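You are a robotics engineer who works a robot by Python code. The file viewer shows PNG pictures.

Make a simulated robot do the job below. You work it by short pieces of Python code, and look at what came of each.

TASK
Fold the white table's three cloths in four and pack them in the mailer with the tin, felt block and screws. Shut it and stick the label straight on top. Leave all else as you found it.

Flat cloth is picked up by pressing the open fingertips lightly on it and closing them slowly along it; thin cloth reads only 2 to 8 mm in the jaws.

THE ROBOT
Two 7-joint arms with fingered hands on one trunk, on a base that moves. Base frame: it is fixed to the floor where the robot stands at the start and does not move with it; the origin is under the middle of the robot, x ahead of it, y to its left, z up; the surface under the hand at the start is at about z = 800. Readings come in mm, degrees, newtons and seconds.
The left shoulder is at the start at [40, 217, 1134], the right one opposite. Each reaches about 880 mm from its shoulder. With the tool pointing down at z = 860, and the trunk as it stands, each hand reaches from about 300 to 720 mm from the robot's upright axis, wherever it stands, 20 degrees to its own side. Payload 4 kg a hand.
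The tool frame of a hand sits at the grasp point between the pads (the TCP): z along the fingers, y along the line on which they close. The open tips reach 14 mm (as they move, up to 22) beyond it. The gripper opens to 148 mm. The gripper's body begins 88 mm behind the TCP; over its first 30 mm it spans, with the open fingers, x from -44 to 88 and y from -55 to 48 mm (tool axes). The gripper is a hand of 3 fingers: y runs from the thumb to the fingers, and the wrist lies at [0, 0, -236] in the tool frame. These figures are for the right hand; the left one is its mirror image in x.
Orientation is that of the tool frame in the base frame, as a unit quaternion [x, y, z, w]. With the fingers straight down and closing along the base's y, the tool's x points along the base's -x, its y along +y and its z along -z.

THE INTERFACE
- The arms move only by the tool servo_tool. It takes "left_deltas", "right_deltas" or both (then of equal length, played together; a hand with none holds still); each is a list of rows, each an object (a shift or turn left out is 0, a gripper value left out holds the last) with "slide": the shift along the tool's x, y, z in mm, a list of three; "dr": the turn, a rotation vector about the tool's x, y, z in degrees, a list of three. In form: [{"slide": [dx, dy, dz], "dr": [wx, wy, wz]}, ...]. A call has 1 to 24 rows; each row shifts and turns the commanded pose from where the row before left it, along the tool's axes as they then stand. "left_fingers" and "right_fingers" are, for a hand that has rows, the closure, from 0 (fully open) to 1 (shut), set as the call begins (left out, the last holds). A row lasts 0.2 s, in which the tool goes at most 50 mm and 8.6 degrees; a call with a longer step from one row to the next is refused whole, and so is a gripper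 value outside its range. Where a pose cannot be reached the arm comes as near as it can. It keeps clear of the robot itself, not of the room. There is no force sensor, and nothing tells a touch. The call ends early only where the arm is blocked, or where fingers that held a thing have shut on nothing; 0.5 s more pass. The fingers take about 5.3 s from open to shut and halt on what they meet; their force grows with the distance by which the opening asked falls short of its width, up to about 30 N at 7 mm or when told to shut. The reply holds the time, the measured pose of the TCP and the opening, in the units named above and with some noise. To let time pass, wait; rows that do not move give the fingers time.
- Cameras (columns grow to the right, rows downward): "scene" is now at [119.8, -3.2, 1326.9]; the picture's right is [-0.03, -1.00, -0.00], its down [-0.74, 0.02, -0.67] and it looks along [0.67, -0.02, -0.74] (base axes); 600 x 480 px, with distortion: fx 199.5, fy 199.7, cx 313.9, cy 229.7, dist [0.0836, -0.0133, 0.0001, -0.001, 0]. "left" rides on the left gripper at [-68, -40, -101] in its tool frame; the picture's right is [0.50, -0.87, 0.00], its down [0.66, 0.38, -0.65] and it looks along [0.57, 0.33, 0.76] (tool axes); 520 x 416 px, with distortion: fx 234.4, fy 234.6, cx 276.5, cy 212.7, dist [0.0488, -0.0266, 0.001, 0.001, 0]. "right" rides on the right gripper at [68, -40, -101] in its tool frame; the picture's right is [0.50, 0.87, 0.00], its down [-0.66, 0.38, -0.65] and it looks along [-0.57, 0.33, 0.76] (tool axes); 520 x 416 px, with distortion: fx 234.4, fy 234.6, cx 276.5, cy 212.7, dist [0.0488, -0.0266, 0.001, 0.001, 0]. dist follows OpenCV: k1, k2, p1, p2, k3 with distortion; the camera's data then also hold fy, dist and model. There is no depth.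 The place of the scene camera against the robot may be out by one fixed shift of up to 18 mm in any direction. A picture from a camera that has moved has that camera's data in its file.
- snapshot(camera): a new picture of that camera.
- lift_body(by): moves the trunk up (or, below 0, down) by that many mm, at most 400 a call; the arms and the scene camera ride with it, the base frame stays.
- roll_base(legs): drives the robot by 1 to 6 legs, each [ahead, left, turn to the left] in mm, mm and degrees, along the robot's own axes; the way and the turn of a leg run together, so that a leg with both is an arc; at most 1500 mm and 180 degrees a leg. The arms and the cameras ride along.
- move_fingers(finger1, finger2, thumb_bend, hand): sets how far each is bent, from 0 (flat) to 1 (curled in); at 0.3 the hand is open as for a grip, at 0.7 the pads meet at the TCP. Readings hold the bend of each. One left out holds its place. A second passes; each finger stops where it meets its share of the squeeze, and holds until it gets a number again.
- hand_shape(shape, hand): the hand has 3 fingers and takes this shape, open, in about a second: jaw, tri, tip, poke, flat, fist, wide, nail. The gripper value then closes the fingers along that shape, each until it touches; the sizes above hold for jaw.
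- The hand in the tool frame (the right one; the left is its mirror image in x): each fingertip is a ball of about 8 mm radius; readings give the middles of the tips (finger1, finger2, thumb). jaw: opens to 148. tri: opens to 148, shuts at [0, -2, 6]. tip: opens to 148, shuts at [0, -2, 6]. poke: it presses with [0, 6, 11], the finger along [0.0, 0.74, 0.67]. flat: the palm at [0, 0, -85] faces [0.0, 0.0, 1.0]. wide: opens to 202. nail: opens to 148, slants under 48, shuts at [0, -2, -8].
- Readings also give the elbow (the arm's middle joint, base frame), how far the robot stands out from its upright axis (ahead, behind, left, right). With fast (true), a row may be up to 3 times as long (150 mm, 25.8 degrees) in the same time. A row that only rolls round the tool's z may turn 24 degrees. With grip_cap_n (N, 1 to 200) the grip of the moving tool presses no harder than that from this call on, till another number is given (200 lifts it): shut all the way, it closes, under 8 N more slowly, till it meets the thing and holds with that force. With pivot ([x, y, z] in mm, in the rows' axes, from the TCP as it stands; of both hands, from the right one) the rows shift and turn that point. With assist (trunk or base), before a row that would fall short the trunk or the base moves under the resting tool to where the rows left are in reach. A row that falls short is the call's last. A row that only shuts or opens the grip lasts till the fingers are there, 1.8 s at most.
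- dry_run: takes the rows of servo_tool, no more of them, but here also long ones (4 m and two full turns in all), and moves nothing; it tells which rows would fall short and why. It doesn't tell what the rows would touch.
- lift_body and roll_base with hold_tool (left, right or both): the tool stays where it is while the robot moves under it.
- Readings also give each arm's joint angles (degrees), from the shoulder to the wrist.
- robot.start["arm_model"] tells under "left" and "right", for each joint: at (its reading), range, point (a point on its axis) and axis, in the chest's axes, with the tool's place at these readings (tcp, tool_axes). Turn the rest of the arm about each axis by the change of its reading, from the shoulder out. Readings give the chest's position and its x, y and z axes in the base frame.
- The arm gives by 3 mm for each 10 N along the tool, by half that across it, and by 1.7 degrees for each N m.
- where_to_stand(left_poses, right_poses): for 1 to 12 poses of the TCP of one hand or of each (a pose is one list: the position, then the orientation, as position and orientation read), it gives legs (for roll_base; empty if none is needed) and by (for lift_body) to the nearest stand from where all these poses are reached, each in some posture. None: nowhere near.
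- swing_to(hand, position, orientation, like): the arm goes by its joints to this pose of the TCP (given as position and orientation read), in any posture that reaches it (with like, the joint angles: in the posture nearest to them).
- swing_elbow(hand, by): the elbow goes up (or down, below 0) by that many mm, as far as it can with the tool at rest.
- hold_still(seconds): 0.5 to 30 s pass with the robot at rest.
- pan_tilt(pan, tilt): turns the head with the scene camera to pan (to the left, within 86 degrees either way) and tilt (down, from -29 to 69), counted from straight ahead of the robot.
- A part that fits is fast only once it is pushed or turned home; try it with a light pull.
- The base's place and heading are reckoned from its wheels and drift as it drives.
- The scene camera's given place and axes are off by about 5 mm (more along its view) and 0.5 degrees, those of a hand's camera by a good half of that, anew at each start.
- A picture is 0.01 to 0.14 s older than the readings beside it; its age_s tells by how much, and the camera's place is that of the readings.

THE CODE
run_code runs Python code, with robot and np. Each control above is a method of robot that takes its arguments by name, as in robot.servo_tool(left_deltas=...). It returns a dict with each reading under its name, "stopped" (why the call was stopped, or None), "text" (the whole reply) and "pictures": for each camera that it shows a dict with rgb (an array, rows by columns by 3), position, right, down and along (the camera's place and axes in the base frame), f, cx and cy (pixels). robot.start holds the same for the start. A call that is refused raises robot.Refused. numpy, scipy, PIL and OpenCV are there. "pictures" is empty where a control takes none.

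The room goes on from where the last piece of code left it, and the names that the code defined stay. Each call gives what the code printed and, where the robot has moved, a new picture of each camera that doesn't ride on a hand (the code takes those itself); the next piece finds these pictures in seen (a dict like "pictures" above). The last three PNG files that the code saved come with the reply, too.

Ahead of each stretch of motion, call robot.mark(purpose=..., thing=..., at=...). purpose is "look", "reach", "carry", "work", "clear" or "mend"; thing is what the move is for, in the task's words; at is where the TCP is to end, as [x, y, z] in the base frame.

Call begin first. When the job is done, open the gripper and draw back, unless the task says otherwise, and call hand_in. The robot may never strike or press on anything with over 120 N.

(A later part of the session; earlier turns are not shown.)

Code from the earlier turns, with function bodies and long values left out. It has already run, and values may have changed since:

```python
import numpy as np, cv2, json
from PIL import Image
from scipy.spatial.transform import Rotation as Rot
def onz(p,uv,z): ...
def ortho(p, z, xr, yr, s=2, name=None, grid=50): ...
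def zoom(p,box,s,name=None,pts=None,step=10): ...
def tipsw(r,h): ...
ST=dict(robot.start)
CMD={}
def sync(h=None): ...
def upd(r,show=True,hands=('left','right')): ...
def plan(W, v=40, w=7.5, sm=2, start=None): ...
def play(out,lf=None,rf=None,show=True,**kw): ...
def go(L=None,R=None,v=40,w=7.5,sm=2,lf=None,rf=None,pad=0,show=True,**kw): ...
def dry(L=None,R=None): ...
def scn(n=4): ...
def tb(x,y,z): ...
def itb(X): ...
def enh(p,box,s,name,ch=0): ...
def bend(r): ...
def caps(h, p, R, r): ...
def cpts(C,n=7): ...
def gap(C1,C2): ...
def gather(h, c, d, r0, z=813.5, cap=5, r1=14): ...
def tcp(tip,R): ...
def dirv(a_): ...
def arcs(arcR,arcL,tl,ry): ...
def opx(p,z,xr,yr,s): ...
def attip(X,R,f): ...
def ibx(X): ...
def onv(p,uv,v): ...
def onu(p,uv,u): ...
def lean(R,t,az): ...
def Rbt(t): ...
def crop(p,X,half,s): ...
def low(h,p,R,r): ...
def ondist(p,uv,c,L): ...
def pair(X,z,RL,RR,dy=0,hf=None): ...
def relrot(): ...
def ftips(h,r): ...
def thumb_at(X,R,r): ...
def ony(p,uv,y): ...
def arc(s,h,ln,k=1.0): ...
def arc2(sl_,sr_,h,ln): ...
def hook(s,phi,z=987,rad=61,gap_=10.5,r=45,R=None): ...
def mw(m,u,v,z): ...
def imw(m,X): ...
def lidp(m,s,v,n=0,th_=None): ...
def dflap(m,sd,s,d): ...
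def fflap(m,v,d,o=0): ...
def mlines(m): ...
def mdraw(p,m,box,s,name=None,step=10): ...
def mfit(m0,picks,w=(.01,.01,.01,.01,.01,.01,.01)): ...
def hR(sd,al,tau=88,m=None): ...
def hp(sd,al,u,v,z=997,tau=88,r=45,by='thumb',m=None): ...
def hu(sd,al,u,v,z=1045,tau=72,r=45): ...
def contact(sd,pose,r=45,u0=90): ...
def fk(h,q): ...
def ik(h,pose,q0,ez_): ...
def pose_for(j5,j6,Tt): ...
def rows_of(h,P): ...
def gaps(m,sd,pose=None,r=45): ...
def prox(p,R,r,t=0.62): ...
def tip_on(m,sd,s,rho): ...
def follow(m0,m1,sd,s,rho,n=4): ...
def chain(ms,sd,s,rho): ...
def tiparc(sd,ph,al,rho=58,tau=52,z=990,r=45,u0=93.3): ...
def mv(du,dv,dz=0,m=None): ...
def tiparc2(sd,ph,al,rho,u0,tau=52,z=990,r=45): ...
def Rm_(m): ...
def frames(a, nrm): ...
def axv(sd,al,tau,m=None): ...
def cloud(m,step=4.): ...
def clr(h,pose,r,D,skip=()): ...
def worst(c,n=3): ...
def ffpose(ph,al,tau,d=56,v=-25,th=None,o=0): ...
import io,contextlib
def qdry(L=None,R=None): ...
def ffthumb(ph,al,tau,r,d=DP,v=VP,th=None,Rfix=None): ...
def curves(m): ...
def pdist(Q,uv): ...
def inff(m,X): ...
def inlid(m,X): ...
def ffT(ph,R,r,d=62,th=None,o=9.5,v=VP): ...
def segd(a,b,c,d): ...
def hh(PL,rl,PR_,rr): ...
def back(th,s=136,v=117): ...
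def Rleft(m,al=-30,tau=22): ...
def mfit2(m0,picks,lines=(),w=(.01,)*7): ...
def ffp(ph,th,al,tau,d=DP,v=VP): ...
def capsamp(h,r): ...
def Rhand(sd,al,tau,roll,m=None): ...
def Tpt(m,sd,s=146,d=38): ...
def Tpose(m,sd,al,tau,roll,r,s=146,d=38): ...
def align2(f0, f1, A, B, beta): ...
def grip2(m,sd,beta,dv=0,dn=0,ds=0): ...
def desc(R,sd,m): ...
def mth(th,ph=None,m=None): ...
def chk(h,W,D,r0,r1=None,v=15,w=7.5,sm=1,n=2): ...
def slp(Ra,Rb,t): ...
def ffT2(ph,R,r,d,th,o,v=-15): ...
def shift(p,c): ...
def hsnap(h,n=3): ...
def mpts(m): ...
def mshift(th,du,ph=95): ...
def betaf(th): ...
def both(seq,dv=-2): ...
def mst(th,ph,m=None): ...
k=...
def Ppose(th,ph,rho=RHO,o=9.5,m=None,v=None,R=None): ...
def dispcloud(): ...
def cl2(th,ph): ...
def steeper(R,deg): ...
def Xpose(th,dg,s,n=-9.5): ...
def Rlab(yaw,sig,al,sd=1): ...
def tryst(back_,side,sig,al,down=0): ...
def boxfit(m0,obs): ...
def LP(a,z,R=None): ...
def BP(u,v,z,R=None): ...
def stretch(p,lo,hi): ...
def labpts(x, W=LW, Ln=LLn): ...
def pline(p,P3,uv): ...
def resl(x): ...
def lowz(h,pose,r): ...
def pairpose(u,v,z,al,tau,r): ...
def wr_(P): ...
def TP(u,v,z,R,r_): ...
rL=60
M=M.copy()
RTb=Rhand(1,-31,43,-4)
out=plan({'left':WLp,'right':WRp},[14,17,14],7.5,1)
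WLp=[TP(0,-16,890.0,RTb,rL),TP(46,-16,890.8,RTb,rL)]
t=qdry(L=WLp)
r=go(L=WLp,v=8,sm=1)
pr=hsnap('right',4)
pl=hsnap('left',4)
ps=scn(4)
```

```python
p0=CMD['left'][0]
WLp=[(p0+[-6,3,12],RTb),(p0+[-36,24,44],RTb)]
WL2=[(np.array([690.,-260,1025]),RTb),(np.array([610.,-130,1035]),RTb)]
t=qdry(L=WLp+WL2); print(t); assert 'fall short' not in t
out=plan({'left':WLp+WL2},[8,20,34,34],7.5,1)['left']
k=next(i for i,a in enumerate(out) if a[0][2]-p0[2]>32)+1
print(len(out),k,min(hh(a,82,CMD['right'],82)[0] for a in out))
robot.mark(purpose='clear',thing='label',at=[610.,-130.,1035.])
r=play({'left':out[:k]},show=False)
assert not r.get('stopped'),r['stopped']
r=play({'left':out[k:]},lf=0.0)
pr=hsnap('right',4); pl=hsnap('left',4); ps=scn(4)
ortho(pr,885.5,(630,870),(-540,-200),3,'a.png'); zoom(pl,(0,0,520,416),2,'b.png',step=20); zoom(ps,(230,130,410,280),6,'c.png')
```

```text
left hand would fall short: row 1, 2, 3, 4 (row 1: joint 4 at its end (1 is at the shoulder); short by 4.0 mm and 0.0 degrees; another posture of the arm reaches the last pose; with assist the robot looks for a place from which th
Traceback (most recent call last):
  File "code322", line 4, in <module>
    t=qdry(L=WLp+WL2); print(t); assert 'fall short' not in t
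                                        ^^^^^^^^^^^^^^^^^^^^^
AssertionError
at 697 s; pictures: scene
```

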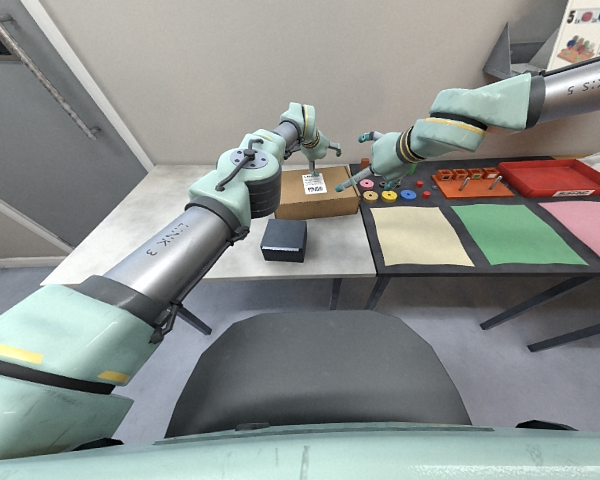

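```python
q=np.array(ST['left_joint angles']); print(q)
for W in ([(p0+[0,0,20],RTb),(p0+[0,0,60],RTb)],[(p0+[0,0,20],RTb),(p0+[0,0,60],RTb)]+WL2,[(p0+[1.5,-0.5,20],RTb),(p0+[2,-1,50],RTb)]+WL2):
    with contextlib.redirect_stdout(io.StringIO()): r=dry(W,None)
    print(r['text'][:900]); print('--')
```

```text
[  88.6  -13.9 -100.3    8.3  -91.5   51.8   38.5]
left hand would fall short: row 1 (row 1: the arm is stretched; short by 20.0 mm and 0.0 degrees; the last pose is in reach with the trunk moved by 50.0 mm; with assist the robot looks for a place from which the rows are in reach)
left fingertips at the last pose, as now bent (base frame): [[793.0, -384.0, 952.0], [821.0, -464.0, 1010.0], [875.0, -375.0, 1015.0]]
--
left hand would fall short: row 1, 2 (row 1: the arm is stretched; short by 20.0 mm and 0.0 degrees; another posture of the arm reaches the last pose; with assist the robot looks for a place from which the rows are in reach)
left fingertips at the last pose, as now bent (base frame): [[576.0, -108.0, 991.0], [605.0, -189.0, 1049.0], [658.0, -100.0, 1054.0]]
--
left hand would fall short: row 1, 2 (row 1: the arm is stretched; short by 21.0 mm and 0.0 degrees; another posture of the arm reaches the last pose; with assist the robot looks for a place from which the rows are in reach)
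left fingertips at the last pose, as now bent (base frame): [[576.0, -108.0, 991.0], [604.0, -189.0, 1049.0], [658.0, -100.0, 1054.0]]
--
at 697 s; pictures: scene
```

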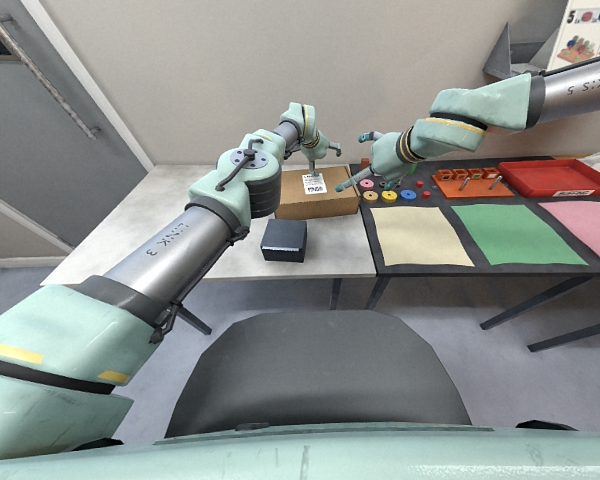

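```python
robot.mark(purpose='clear',thing='label',at=[610.,-130.,1070.])
r=robot.lift_body(by=65); upd(r,True,['left','right']); sync('left'); sync('right')
print(r['stopped'],ST['chest position'],imw(M,tipsw(ST,'left')).round(1))
q=np.array(ST['left_joint angles'])
tgtP=(np.array([610.,-130,1070]),RTb)
qt,e_,el_=ik('left',tgtP,[102,30,-105,85,-105,55,45],1255); print(qt.round(1),e_,el_.round(0))
for t_ in np.linspace(0,1,9):
    p_,Rm_,_=fk('left',q+(qt-q)*t_); Pz=(p_,Rot.from_matrix(Rm_)); print(p_.round(0),min(lowz('left',Pz,60)),hh(Pz,60,CMD['right'],82))
pr=hsnap('right',4); pl=hsnap('left',4)
ortho(pr,885.5,(630,870),(-540,-200),3,'a.png'); zoom(pl,(0,0,520,416),2,'b.png',step=20)
```

```text
t=698.6 left p=[826.3, -406.2, 1000.4] err=[-0.8 -0.8 64.4] ang=0.4 w=104.3 bend=[0.42, 0.42, 0.42] q=[88.4, -13.7, -100.2, 8.7, -91.9, 51.1, 39.1] el=[416.0, -235.0, 1187.0]
t=698.6 right p=[577.0, -484.4, 1094.5] err=[-0.5 -0.1 63.6] ang=0.2 w=146.6 bend=[0.3, 0.3, 0.31] q=[126.3, 40.8, -126.1, 122.5, -132.8, 51.1, 75.4] el=[282.0, -766.0, 1361.0]
None [29.2, -314.2, 1201.5] [[  44.8  -16.4  954.4]
 [  70.   -98.7 1013.5]
 [ 127.4  -13.7 1019. ]]
[ 105.2   57.  -102.5  116.7 -127.8   61.5   84.1] 5.9117155615240335e-12 [ 312.  177. 1255.]
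[ 822. -405. 1005.] 951.3 (88.8, 11, 8)
[ 828. -368. 1011.] 958.8 (125.3, 11, 8)
[ 823. -329. 1019.] 967.3 (162.0, 11, 8)
[ 810. -288. 1027.] 976.3 (186.9, 0, 8)
[ 786. -249. 1036.] 985.4 (200.3, 0, 8)
[ 754. -212. 1045.] 994.3 (214.8, 0, 5)
[ 713. -179. 1054.] 1002.6 (210.8, 0, 5)
[ 665. -151. 1062.] 1010.0 (208.7, 1, 5)
[ 610. -130. 1070.] 1016.3 (209.4, 1, 5)
at 699 s; pictures: scene, a.png, b.png
```

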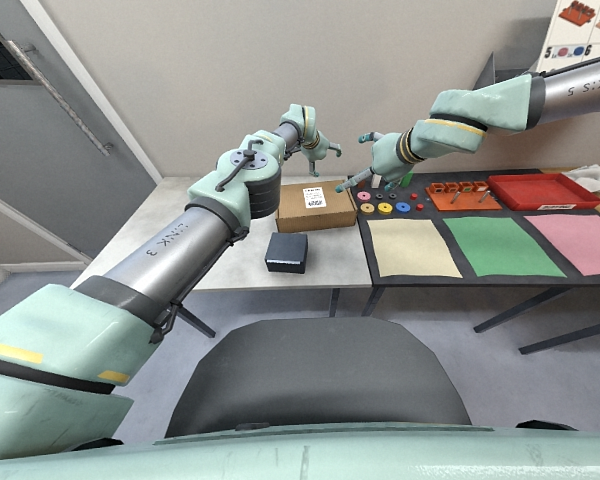

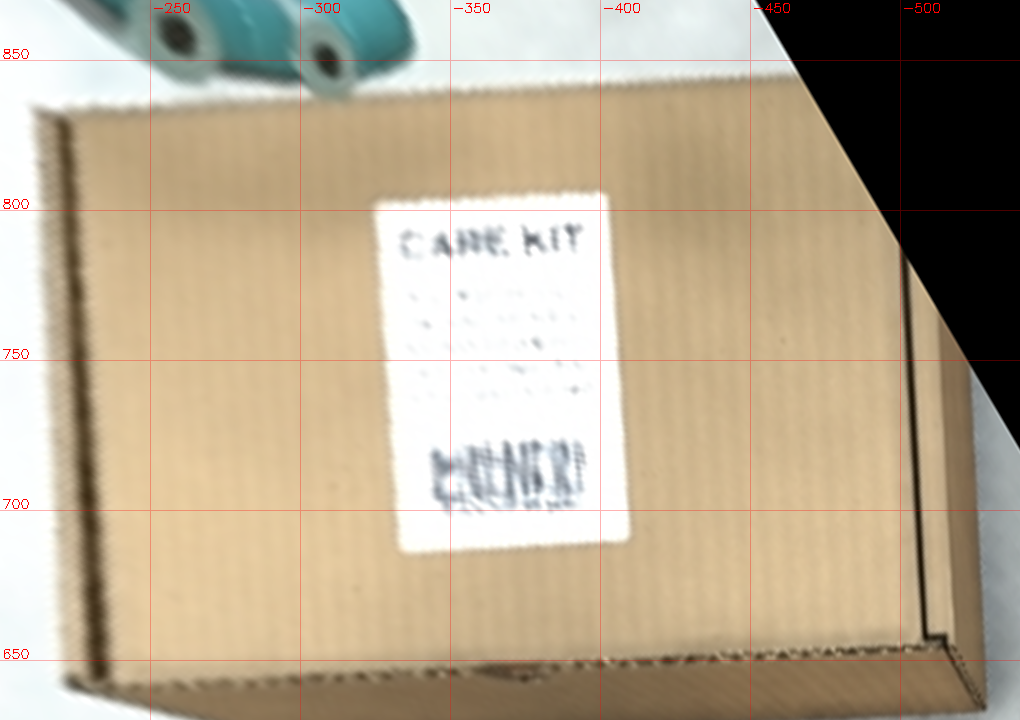

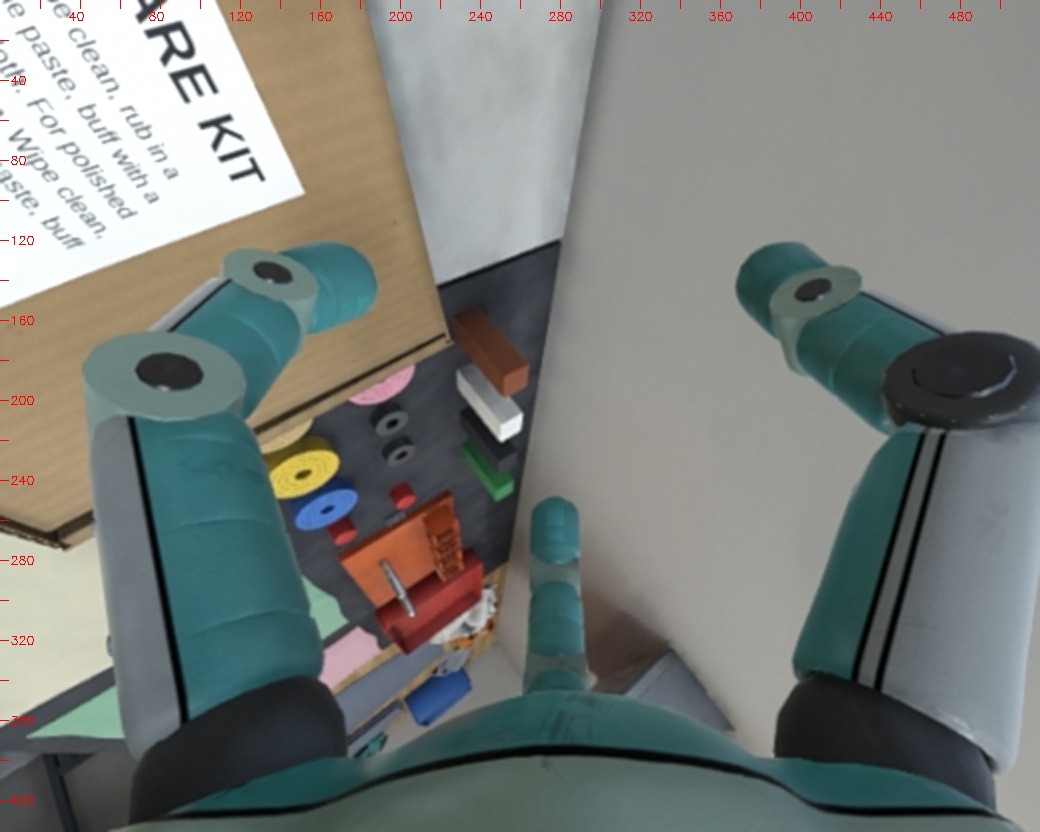

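```python
far=onz(pl,np.array([(280,120),(298,10)]),800); print(far.round(0))
mx=max(max(max(a[0],b[0])+rr for a,b,rr in caps('left',fk('left',q+(qt-q)*t_)[0],Rot.from_matrix(fk('left',q+(qt-q)*t_)[1]),60)) for t_ in np.linspace(0,1,17)); print(mx)
assert mx<far[:,0].min()-15
r=robot.swing_to(hand='left',position=[610.,-130.,1070.],orientation=[float(a) for a in RTb.as_quat()],like=[float(a) for a in qt]); CMD['left']=tgtP; upd(r,True,['left']); sync('left')
print(r['stopped'])
pr=hsnap('right',4); pl=hsnap('left',4); ps=scn(4)
zoom(pr,(0,0,520,416),2,'a.png',step=20); zoom(pl,(0,0,520,416),2,'b.png',step=20); zoom(ps,(230,140,410,290),6,'c.png')
```

```text
[[1004. -564.  800.]
 [1014. -418.  800.]]
886.1522646417451
t=703.2 left p=[610.1, -130.1, 1069.9] err=[ 0.1 -0.1 -0.1] ang=0.2 w=104.3 bend=[0.42, 0.42, 0.42] q=[105.3, 57.1, -101.8, 117.6, -128.4, 62.8, 84.4] el=[310.0, 178.0, 1255.0]
None
at 703 s; pictures: scene, a.png, b.png, c.png
```

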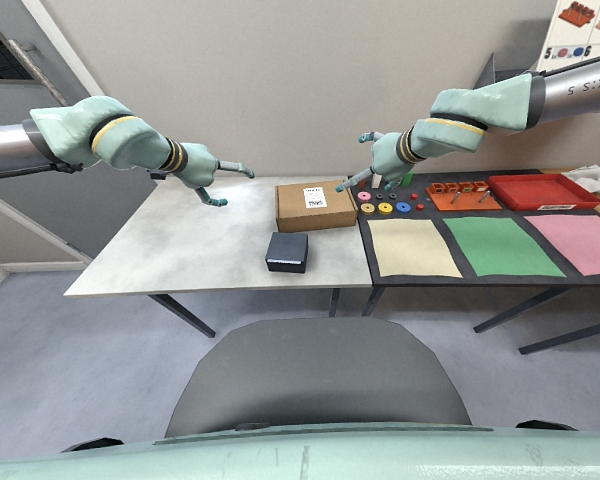

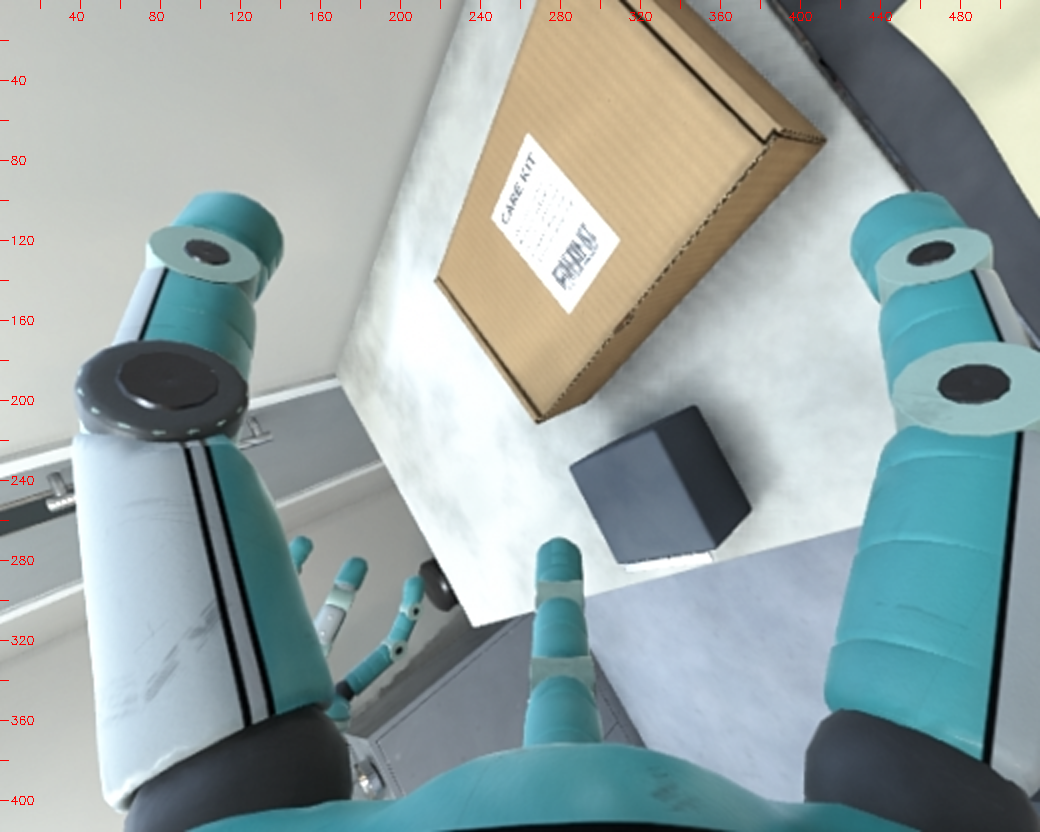

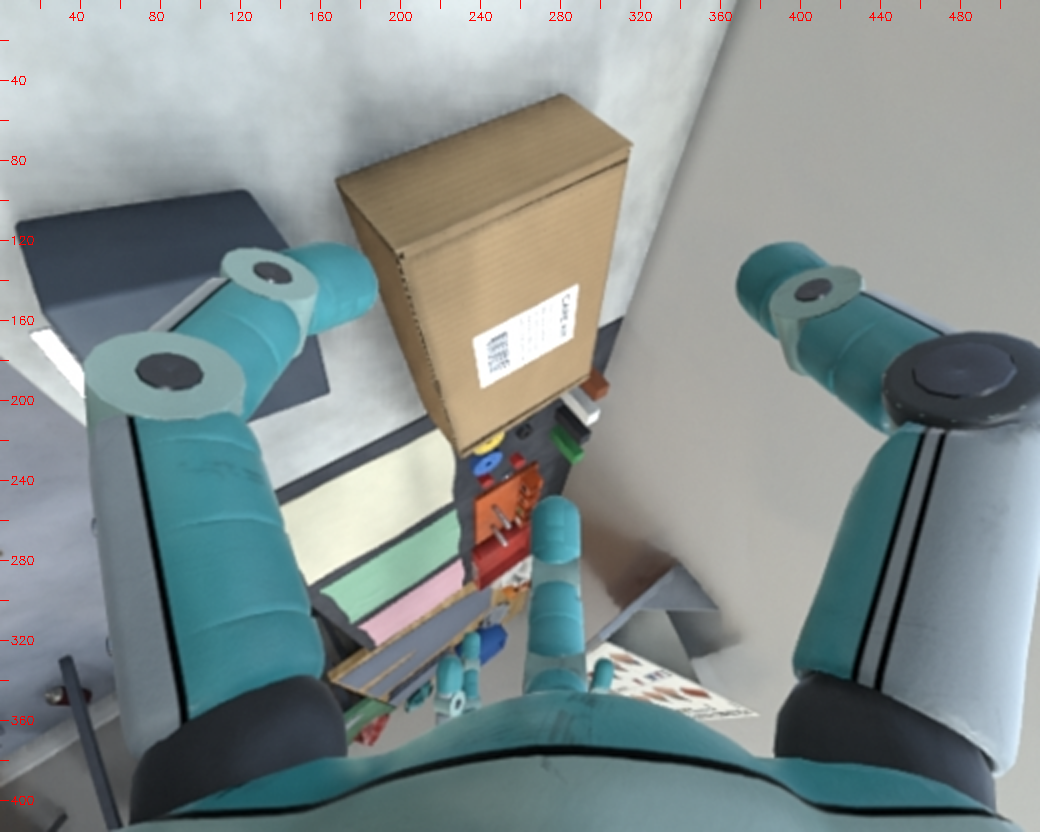

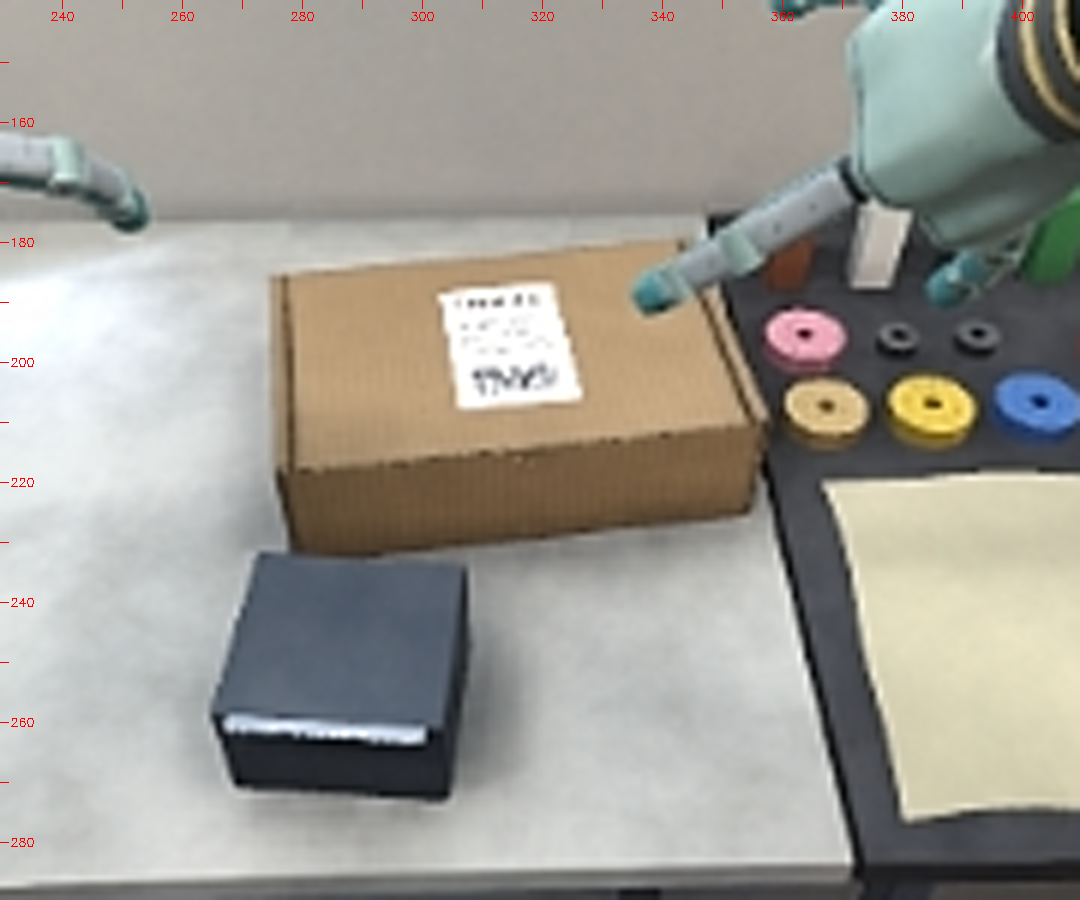

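```python
im=ortho(pr,885.5,(630,870),(-540,-200),4,None,grid=0)
g=im.astype(int); mask=((g[...,2]>200)&(g[...,0]>200)).astype(np.uint8)
sub=np.zeros_like(mask); sub[180:800,420:900]=mask[180:800,420:900]
sub=cv2.morphologyEx(sub,cv2.MORPH_CLOSE,np.ones((25,25),np.uint8))
cn=max(cv2.findContours(sub,0,1)[0],key=cv2.contourArea); (cx_,cy_),(w_,h_),an=cv2.minAreaRect(cn)
print('label centre',870-cy_/4,-200-cx_/4,'size',w_/4,h_/4,'angle',an)
gr=cv2.GaussianBlur(im.astype(float).mean(2),(0,0),2)
cols=np.arange(200,1000,20); far_=[60+np.argmin(np.diff(gr[60:200,c])) for c in cols]
print('lid far edge angle',np.degrees(np.arctan(np.polyfit(cols,far_,1)[0])))
rows_=np.arange(220,860,20); sd_=[60+np.argmin(gr[r_,60:220]) for r_ in rows_]
print('lid left gap angle',-np.degrees(np.arctan(np.polyfit(rows_,sd_,1)[0])))
Image.fromarray(im).save('a.png')
Image.fromarray(np.asarray(robot.start['pictures']['scene']['rgb']).astype(np.uint8)).resize((1200,960),Image.BICUBIC).save('b.png')
Image.fromarray(np.asarray(ps['rgb']).astype(np.uint8)).resize((1200,960),Image.BICUBIC).save('c.png')
```

```text
label centre 746.0787353515625 -367.56329345703125 size 117.53289794921875 77.50321960449219 angle 86.20883178710938
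lid far edge angle -2.72754951596099
lid left gap angle -3.6788363333485345
at 703 s; pictures: a.png, b.png, c.png
```

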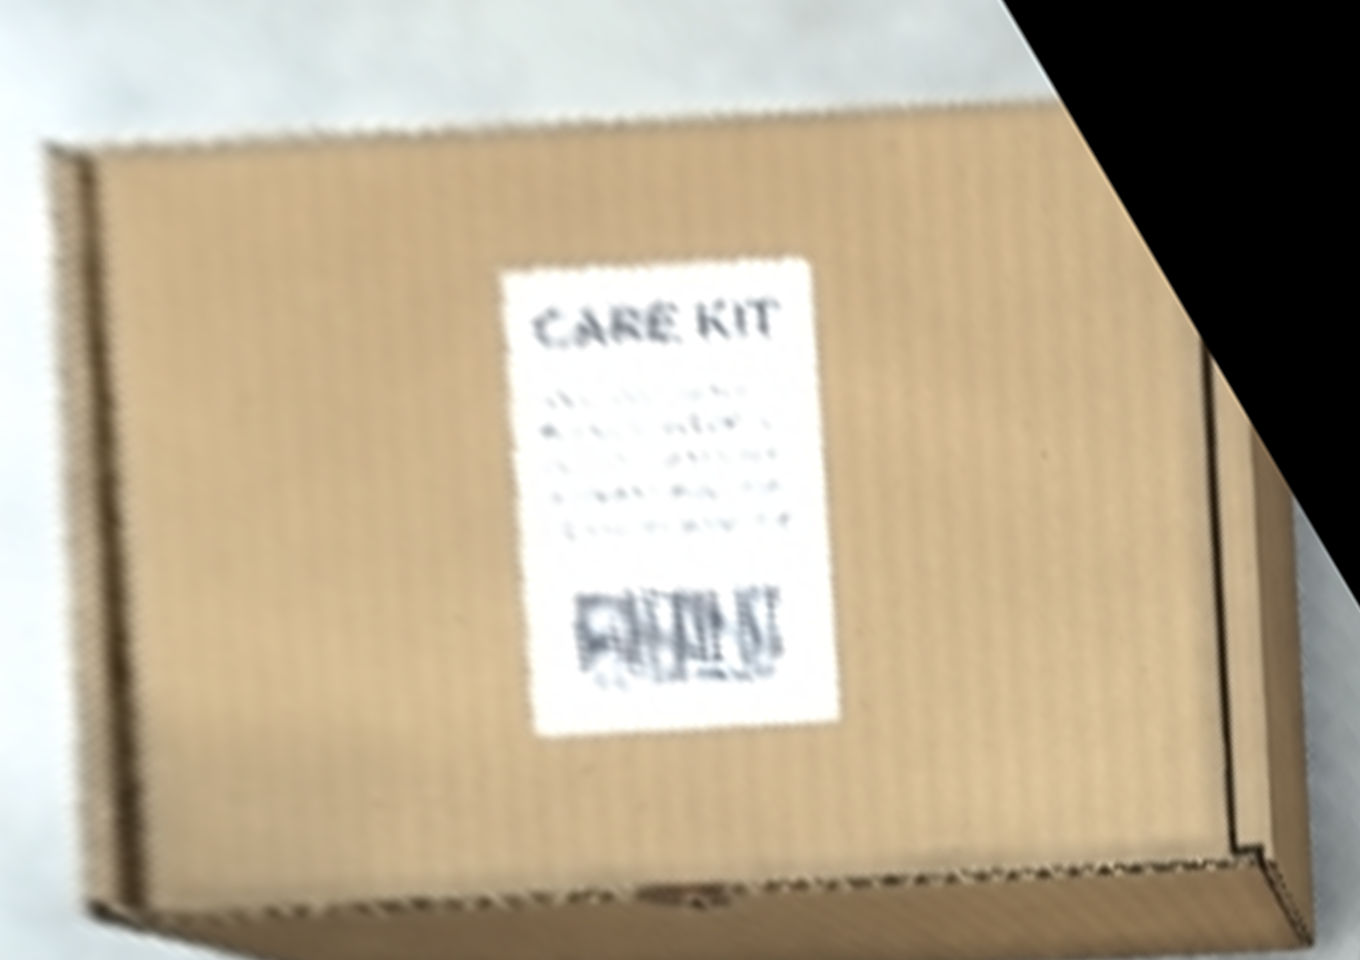

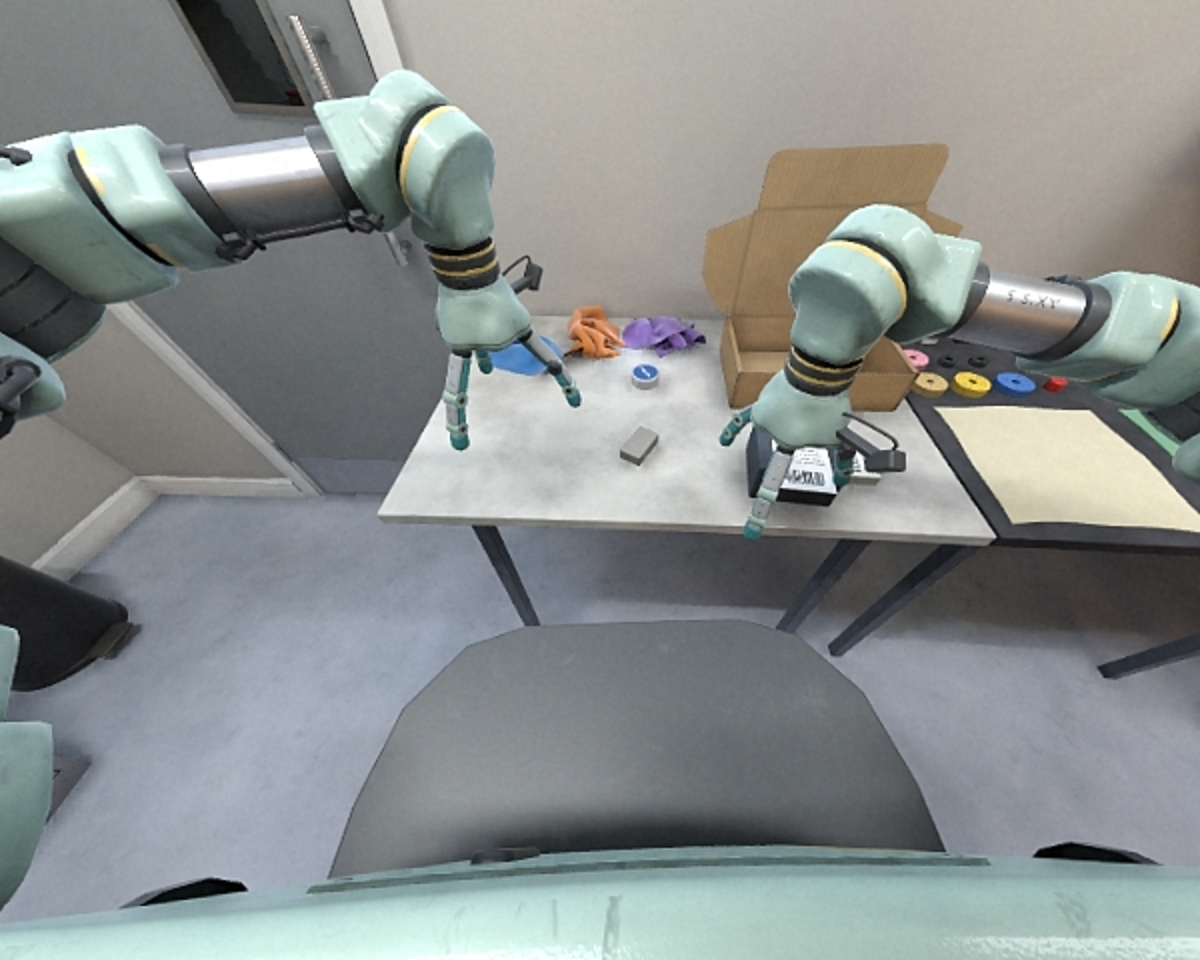

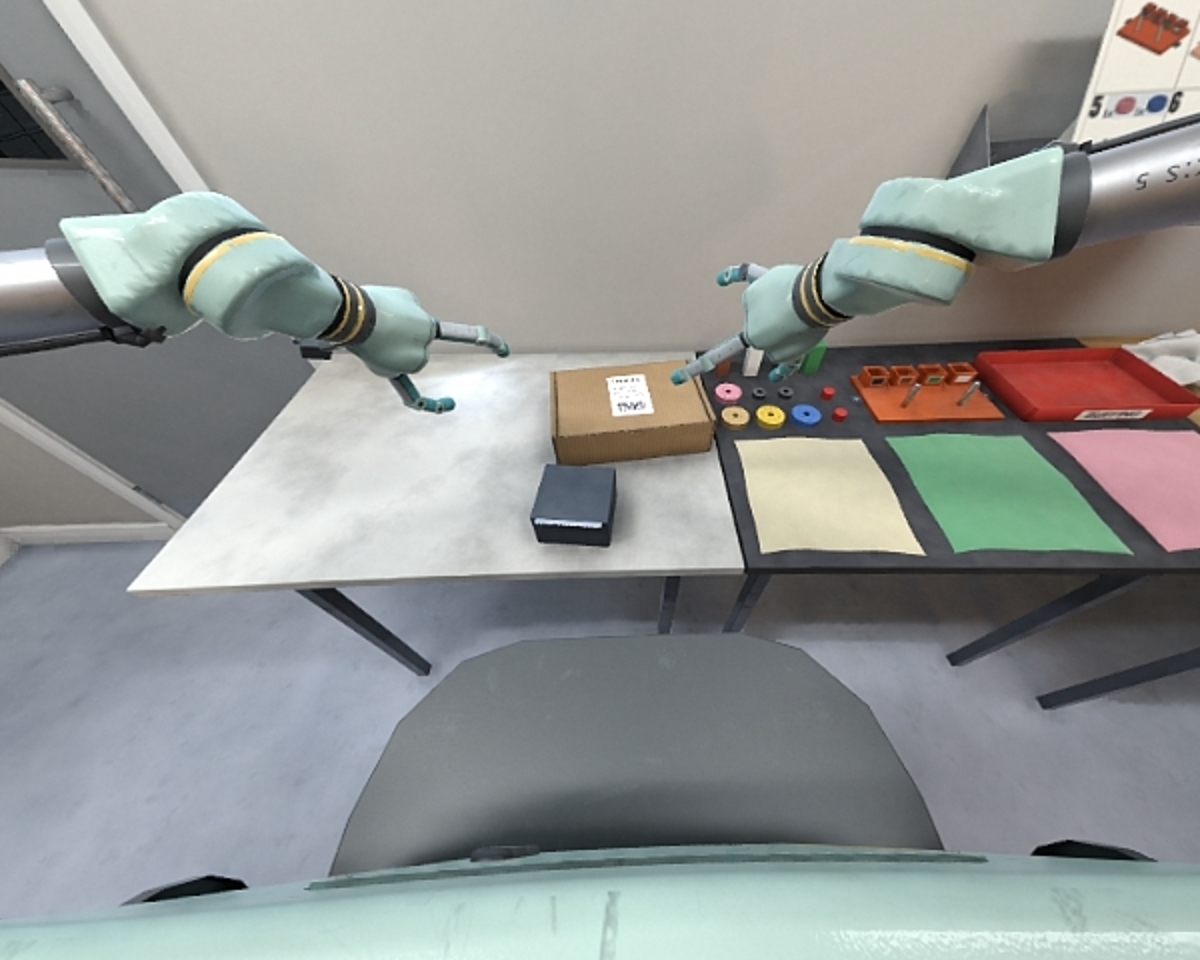

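Request:
hand_in()

```text
Handed in.
```

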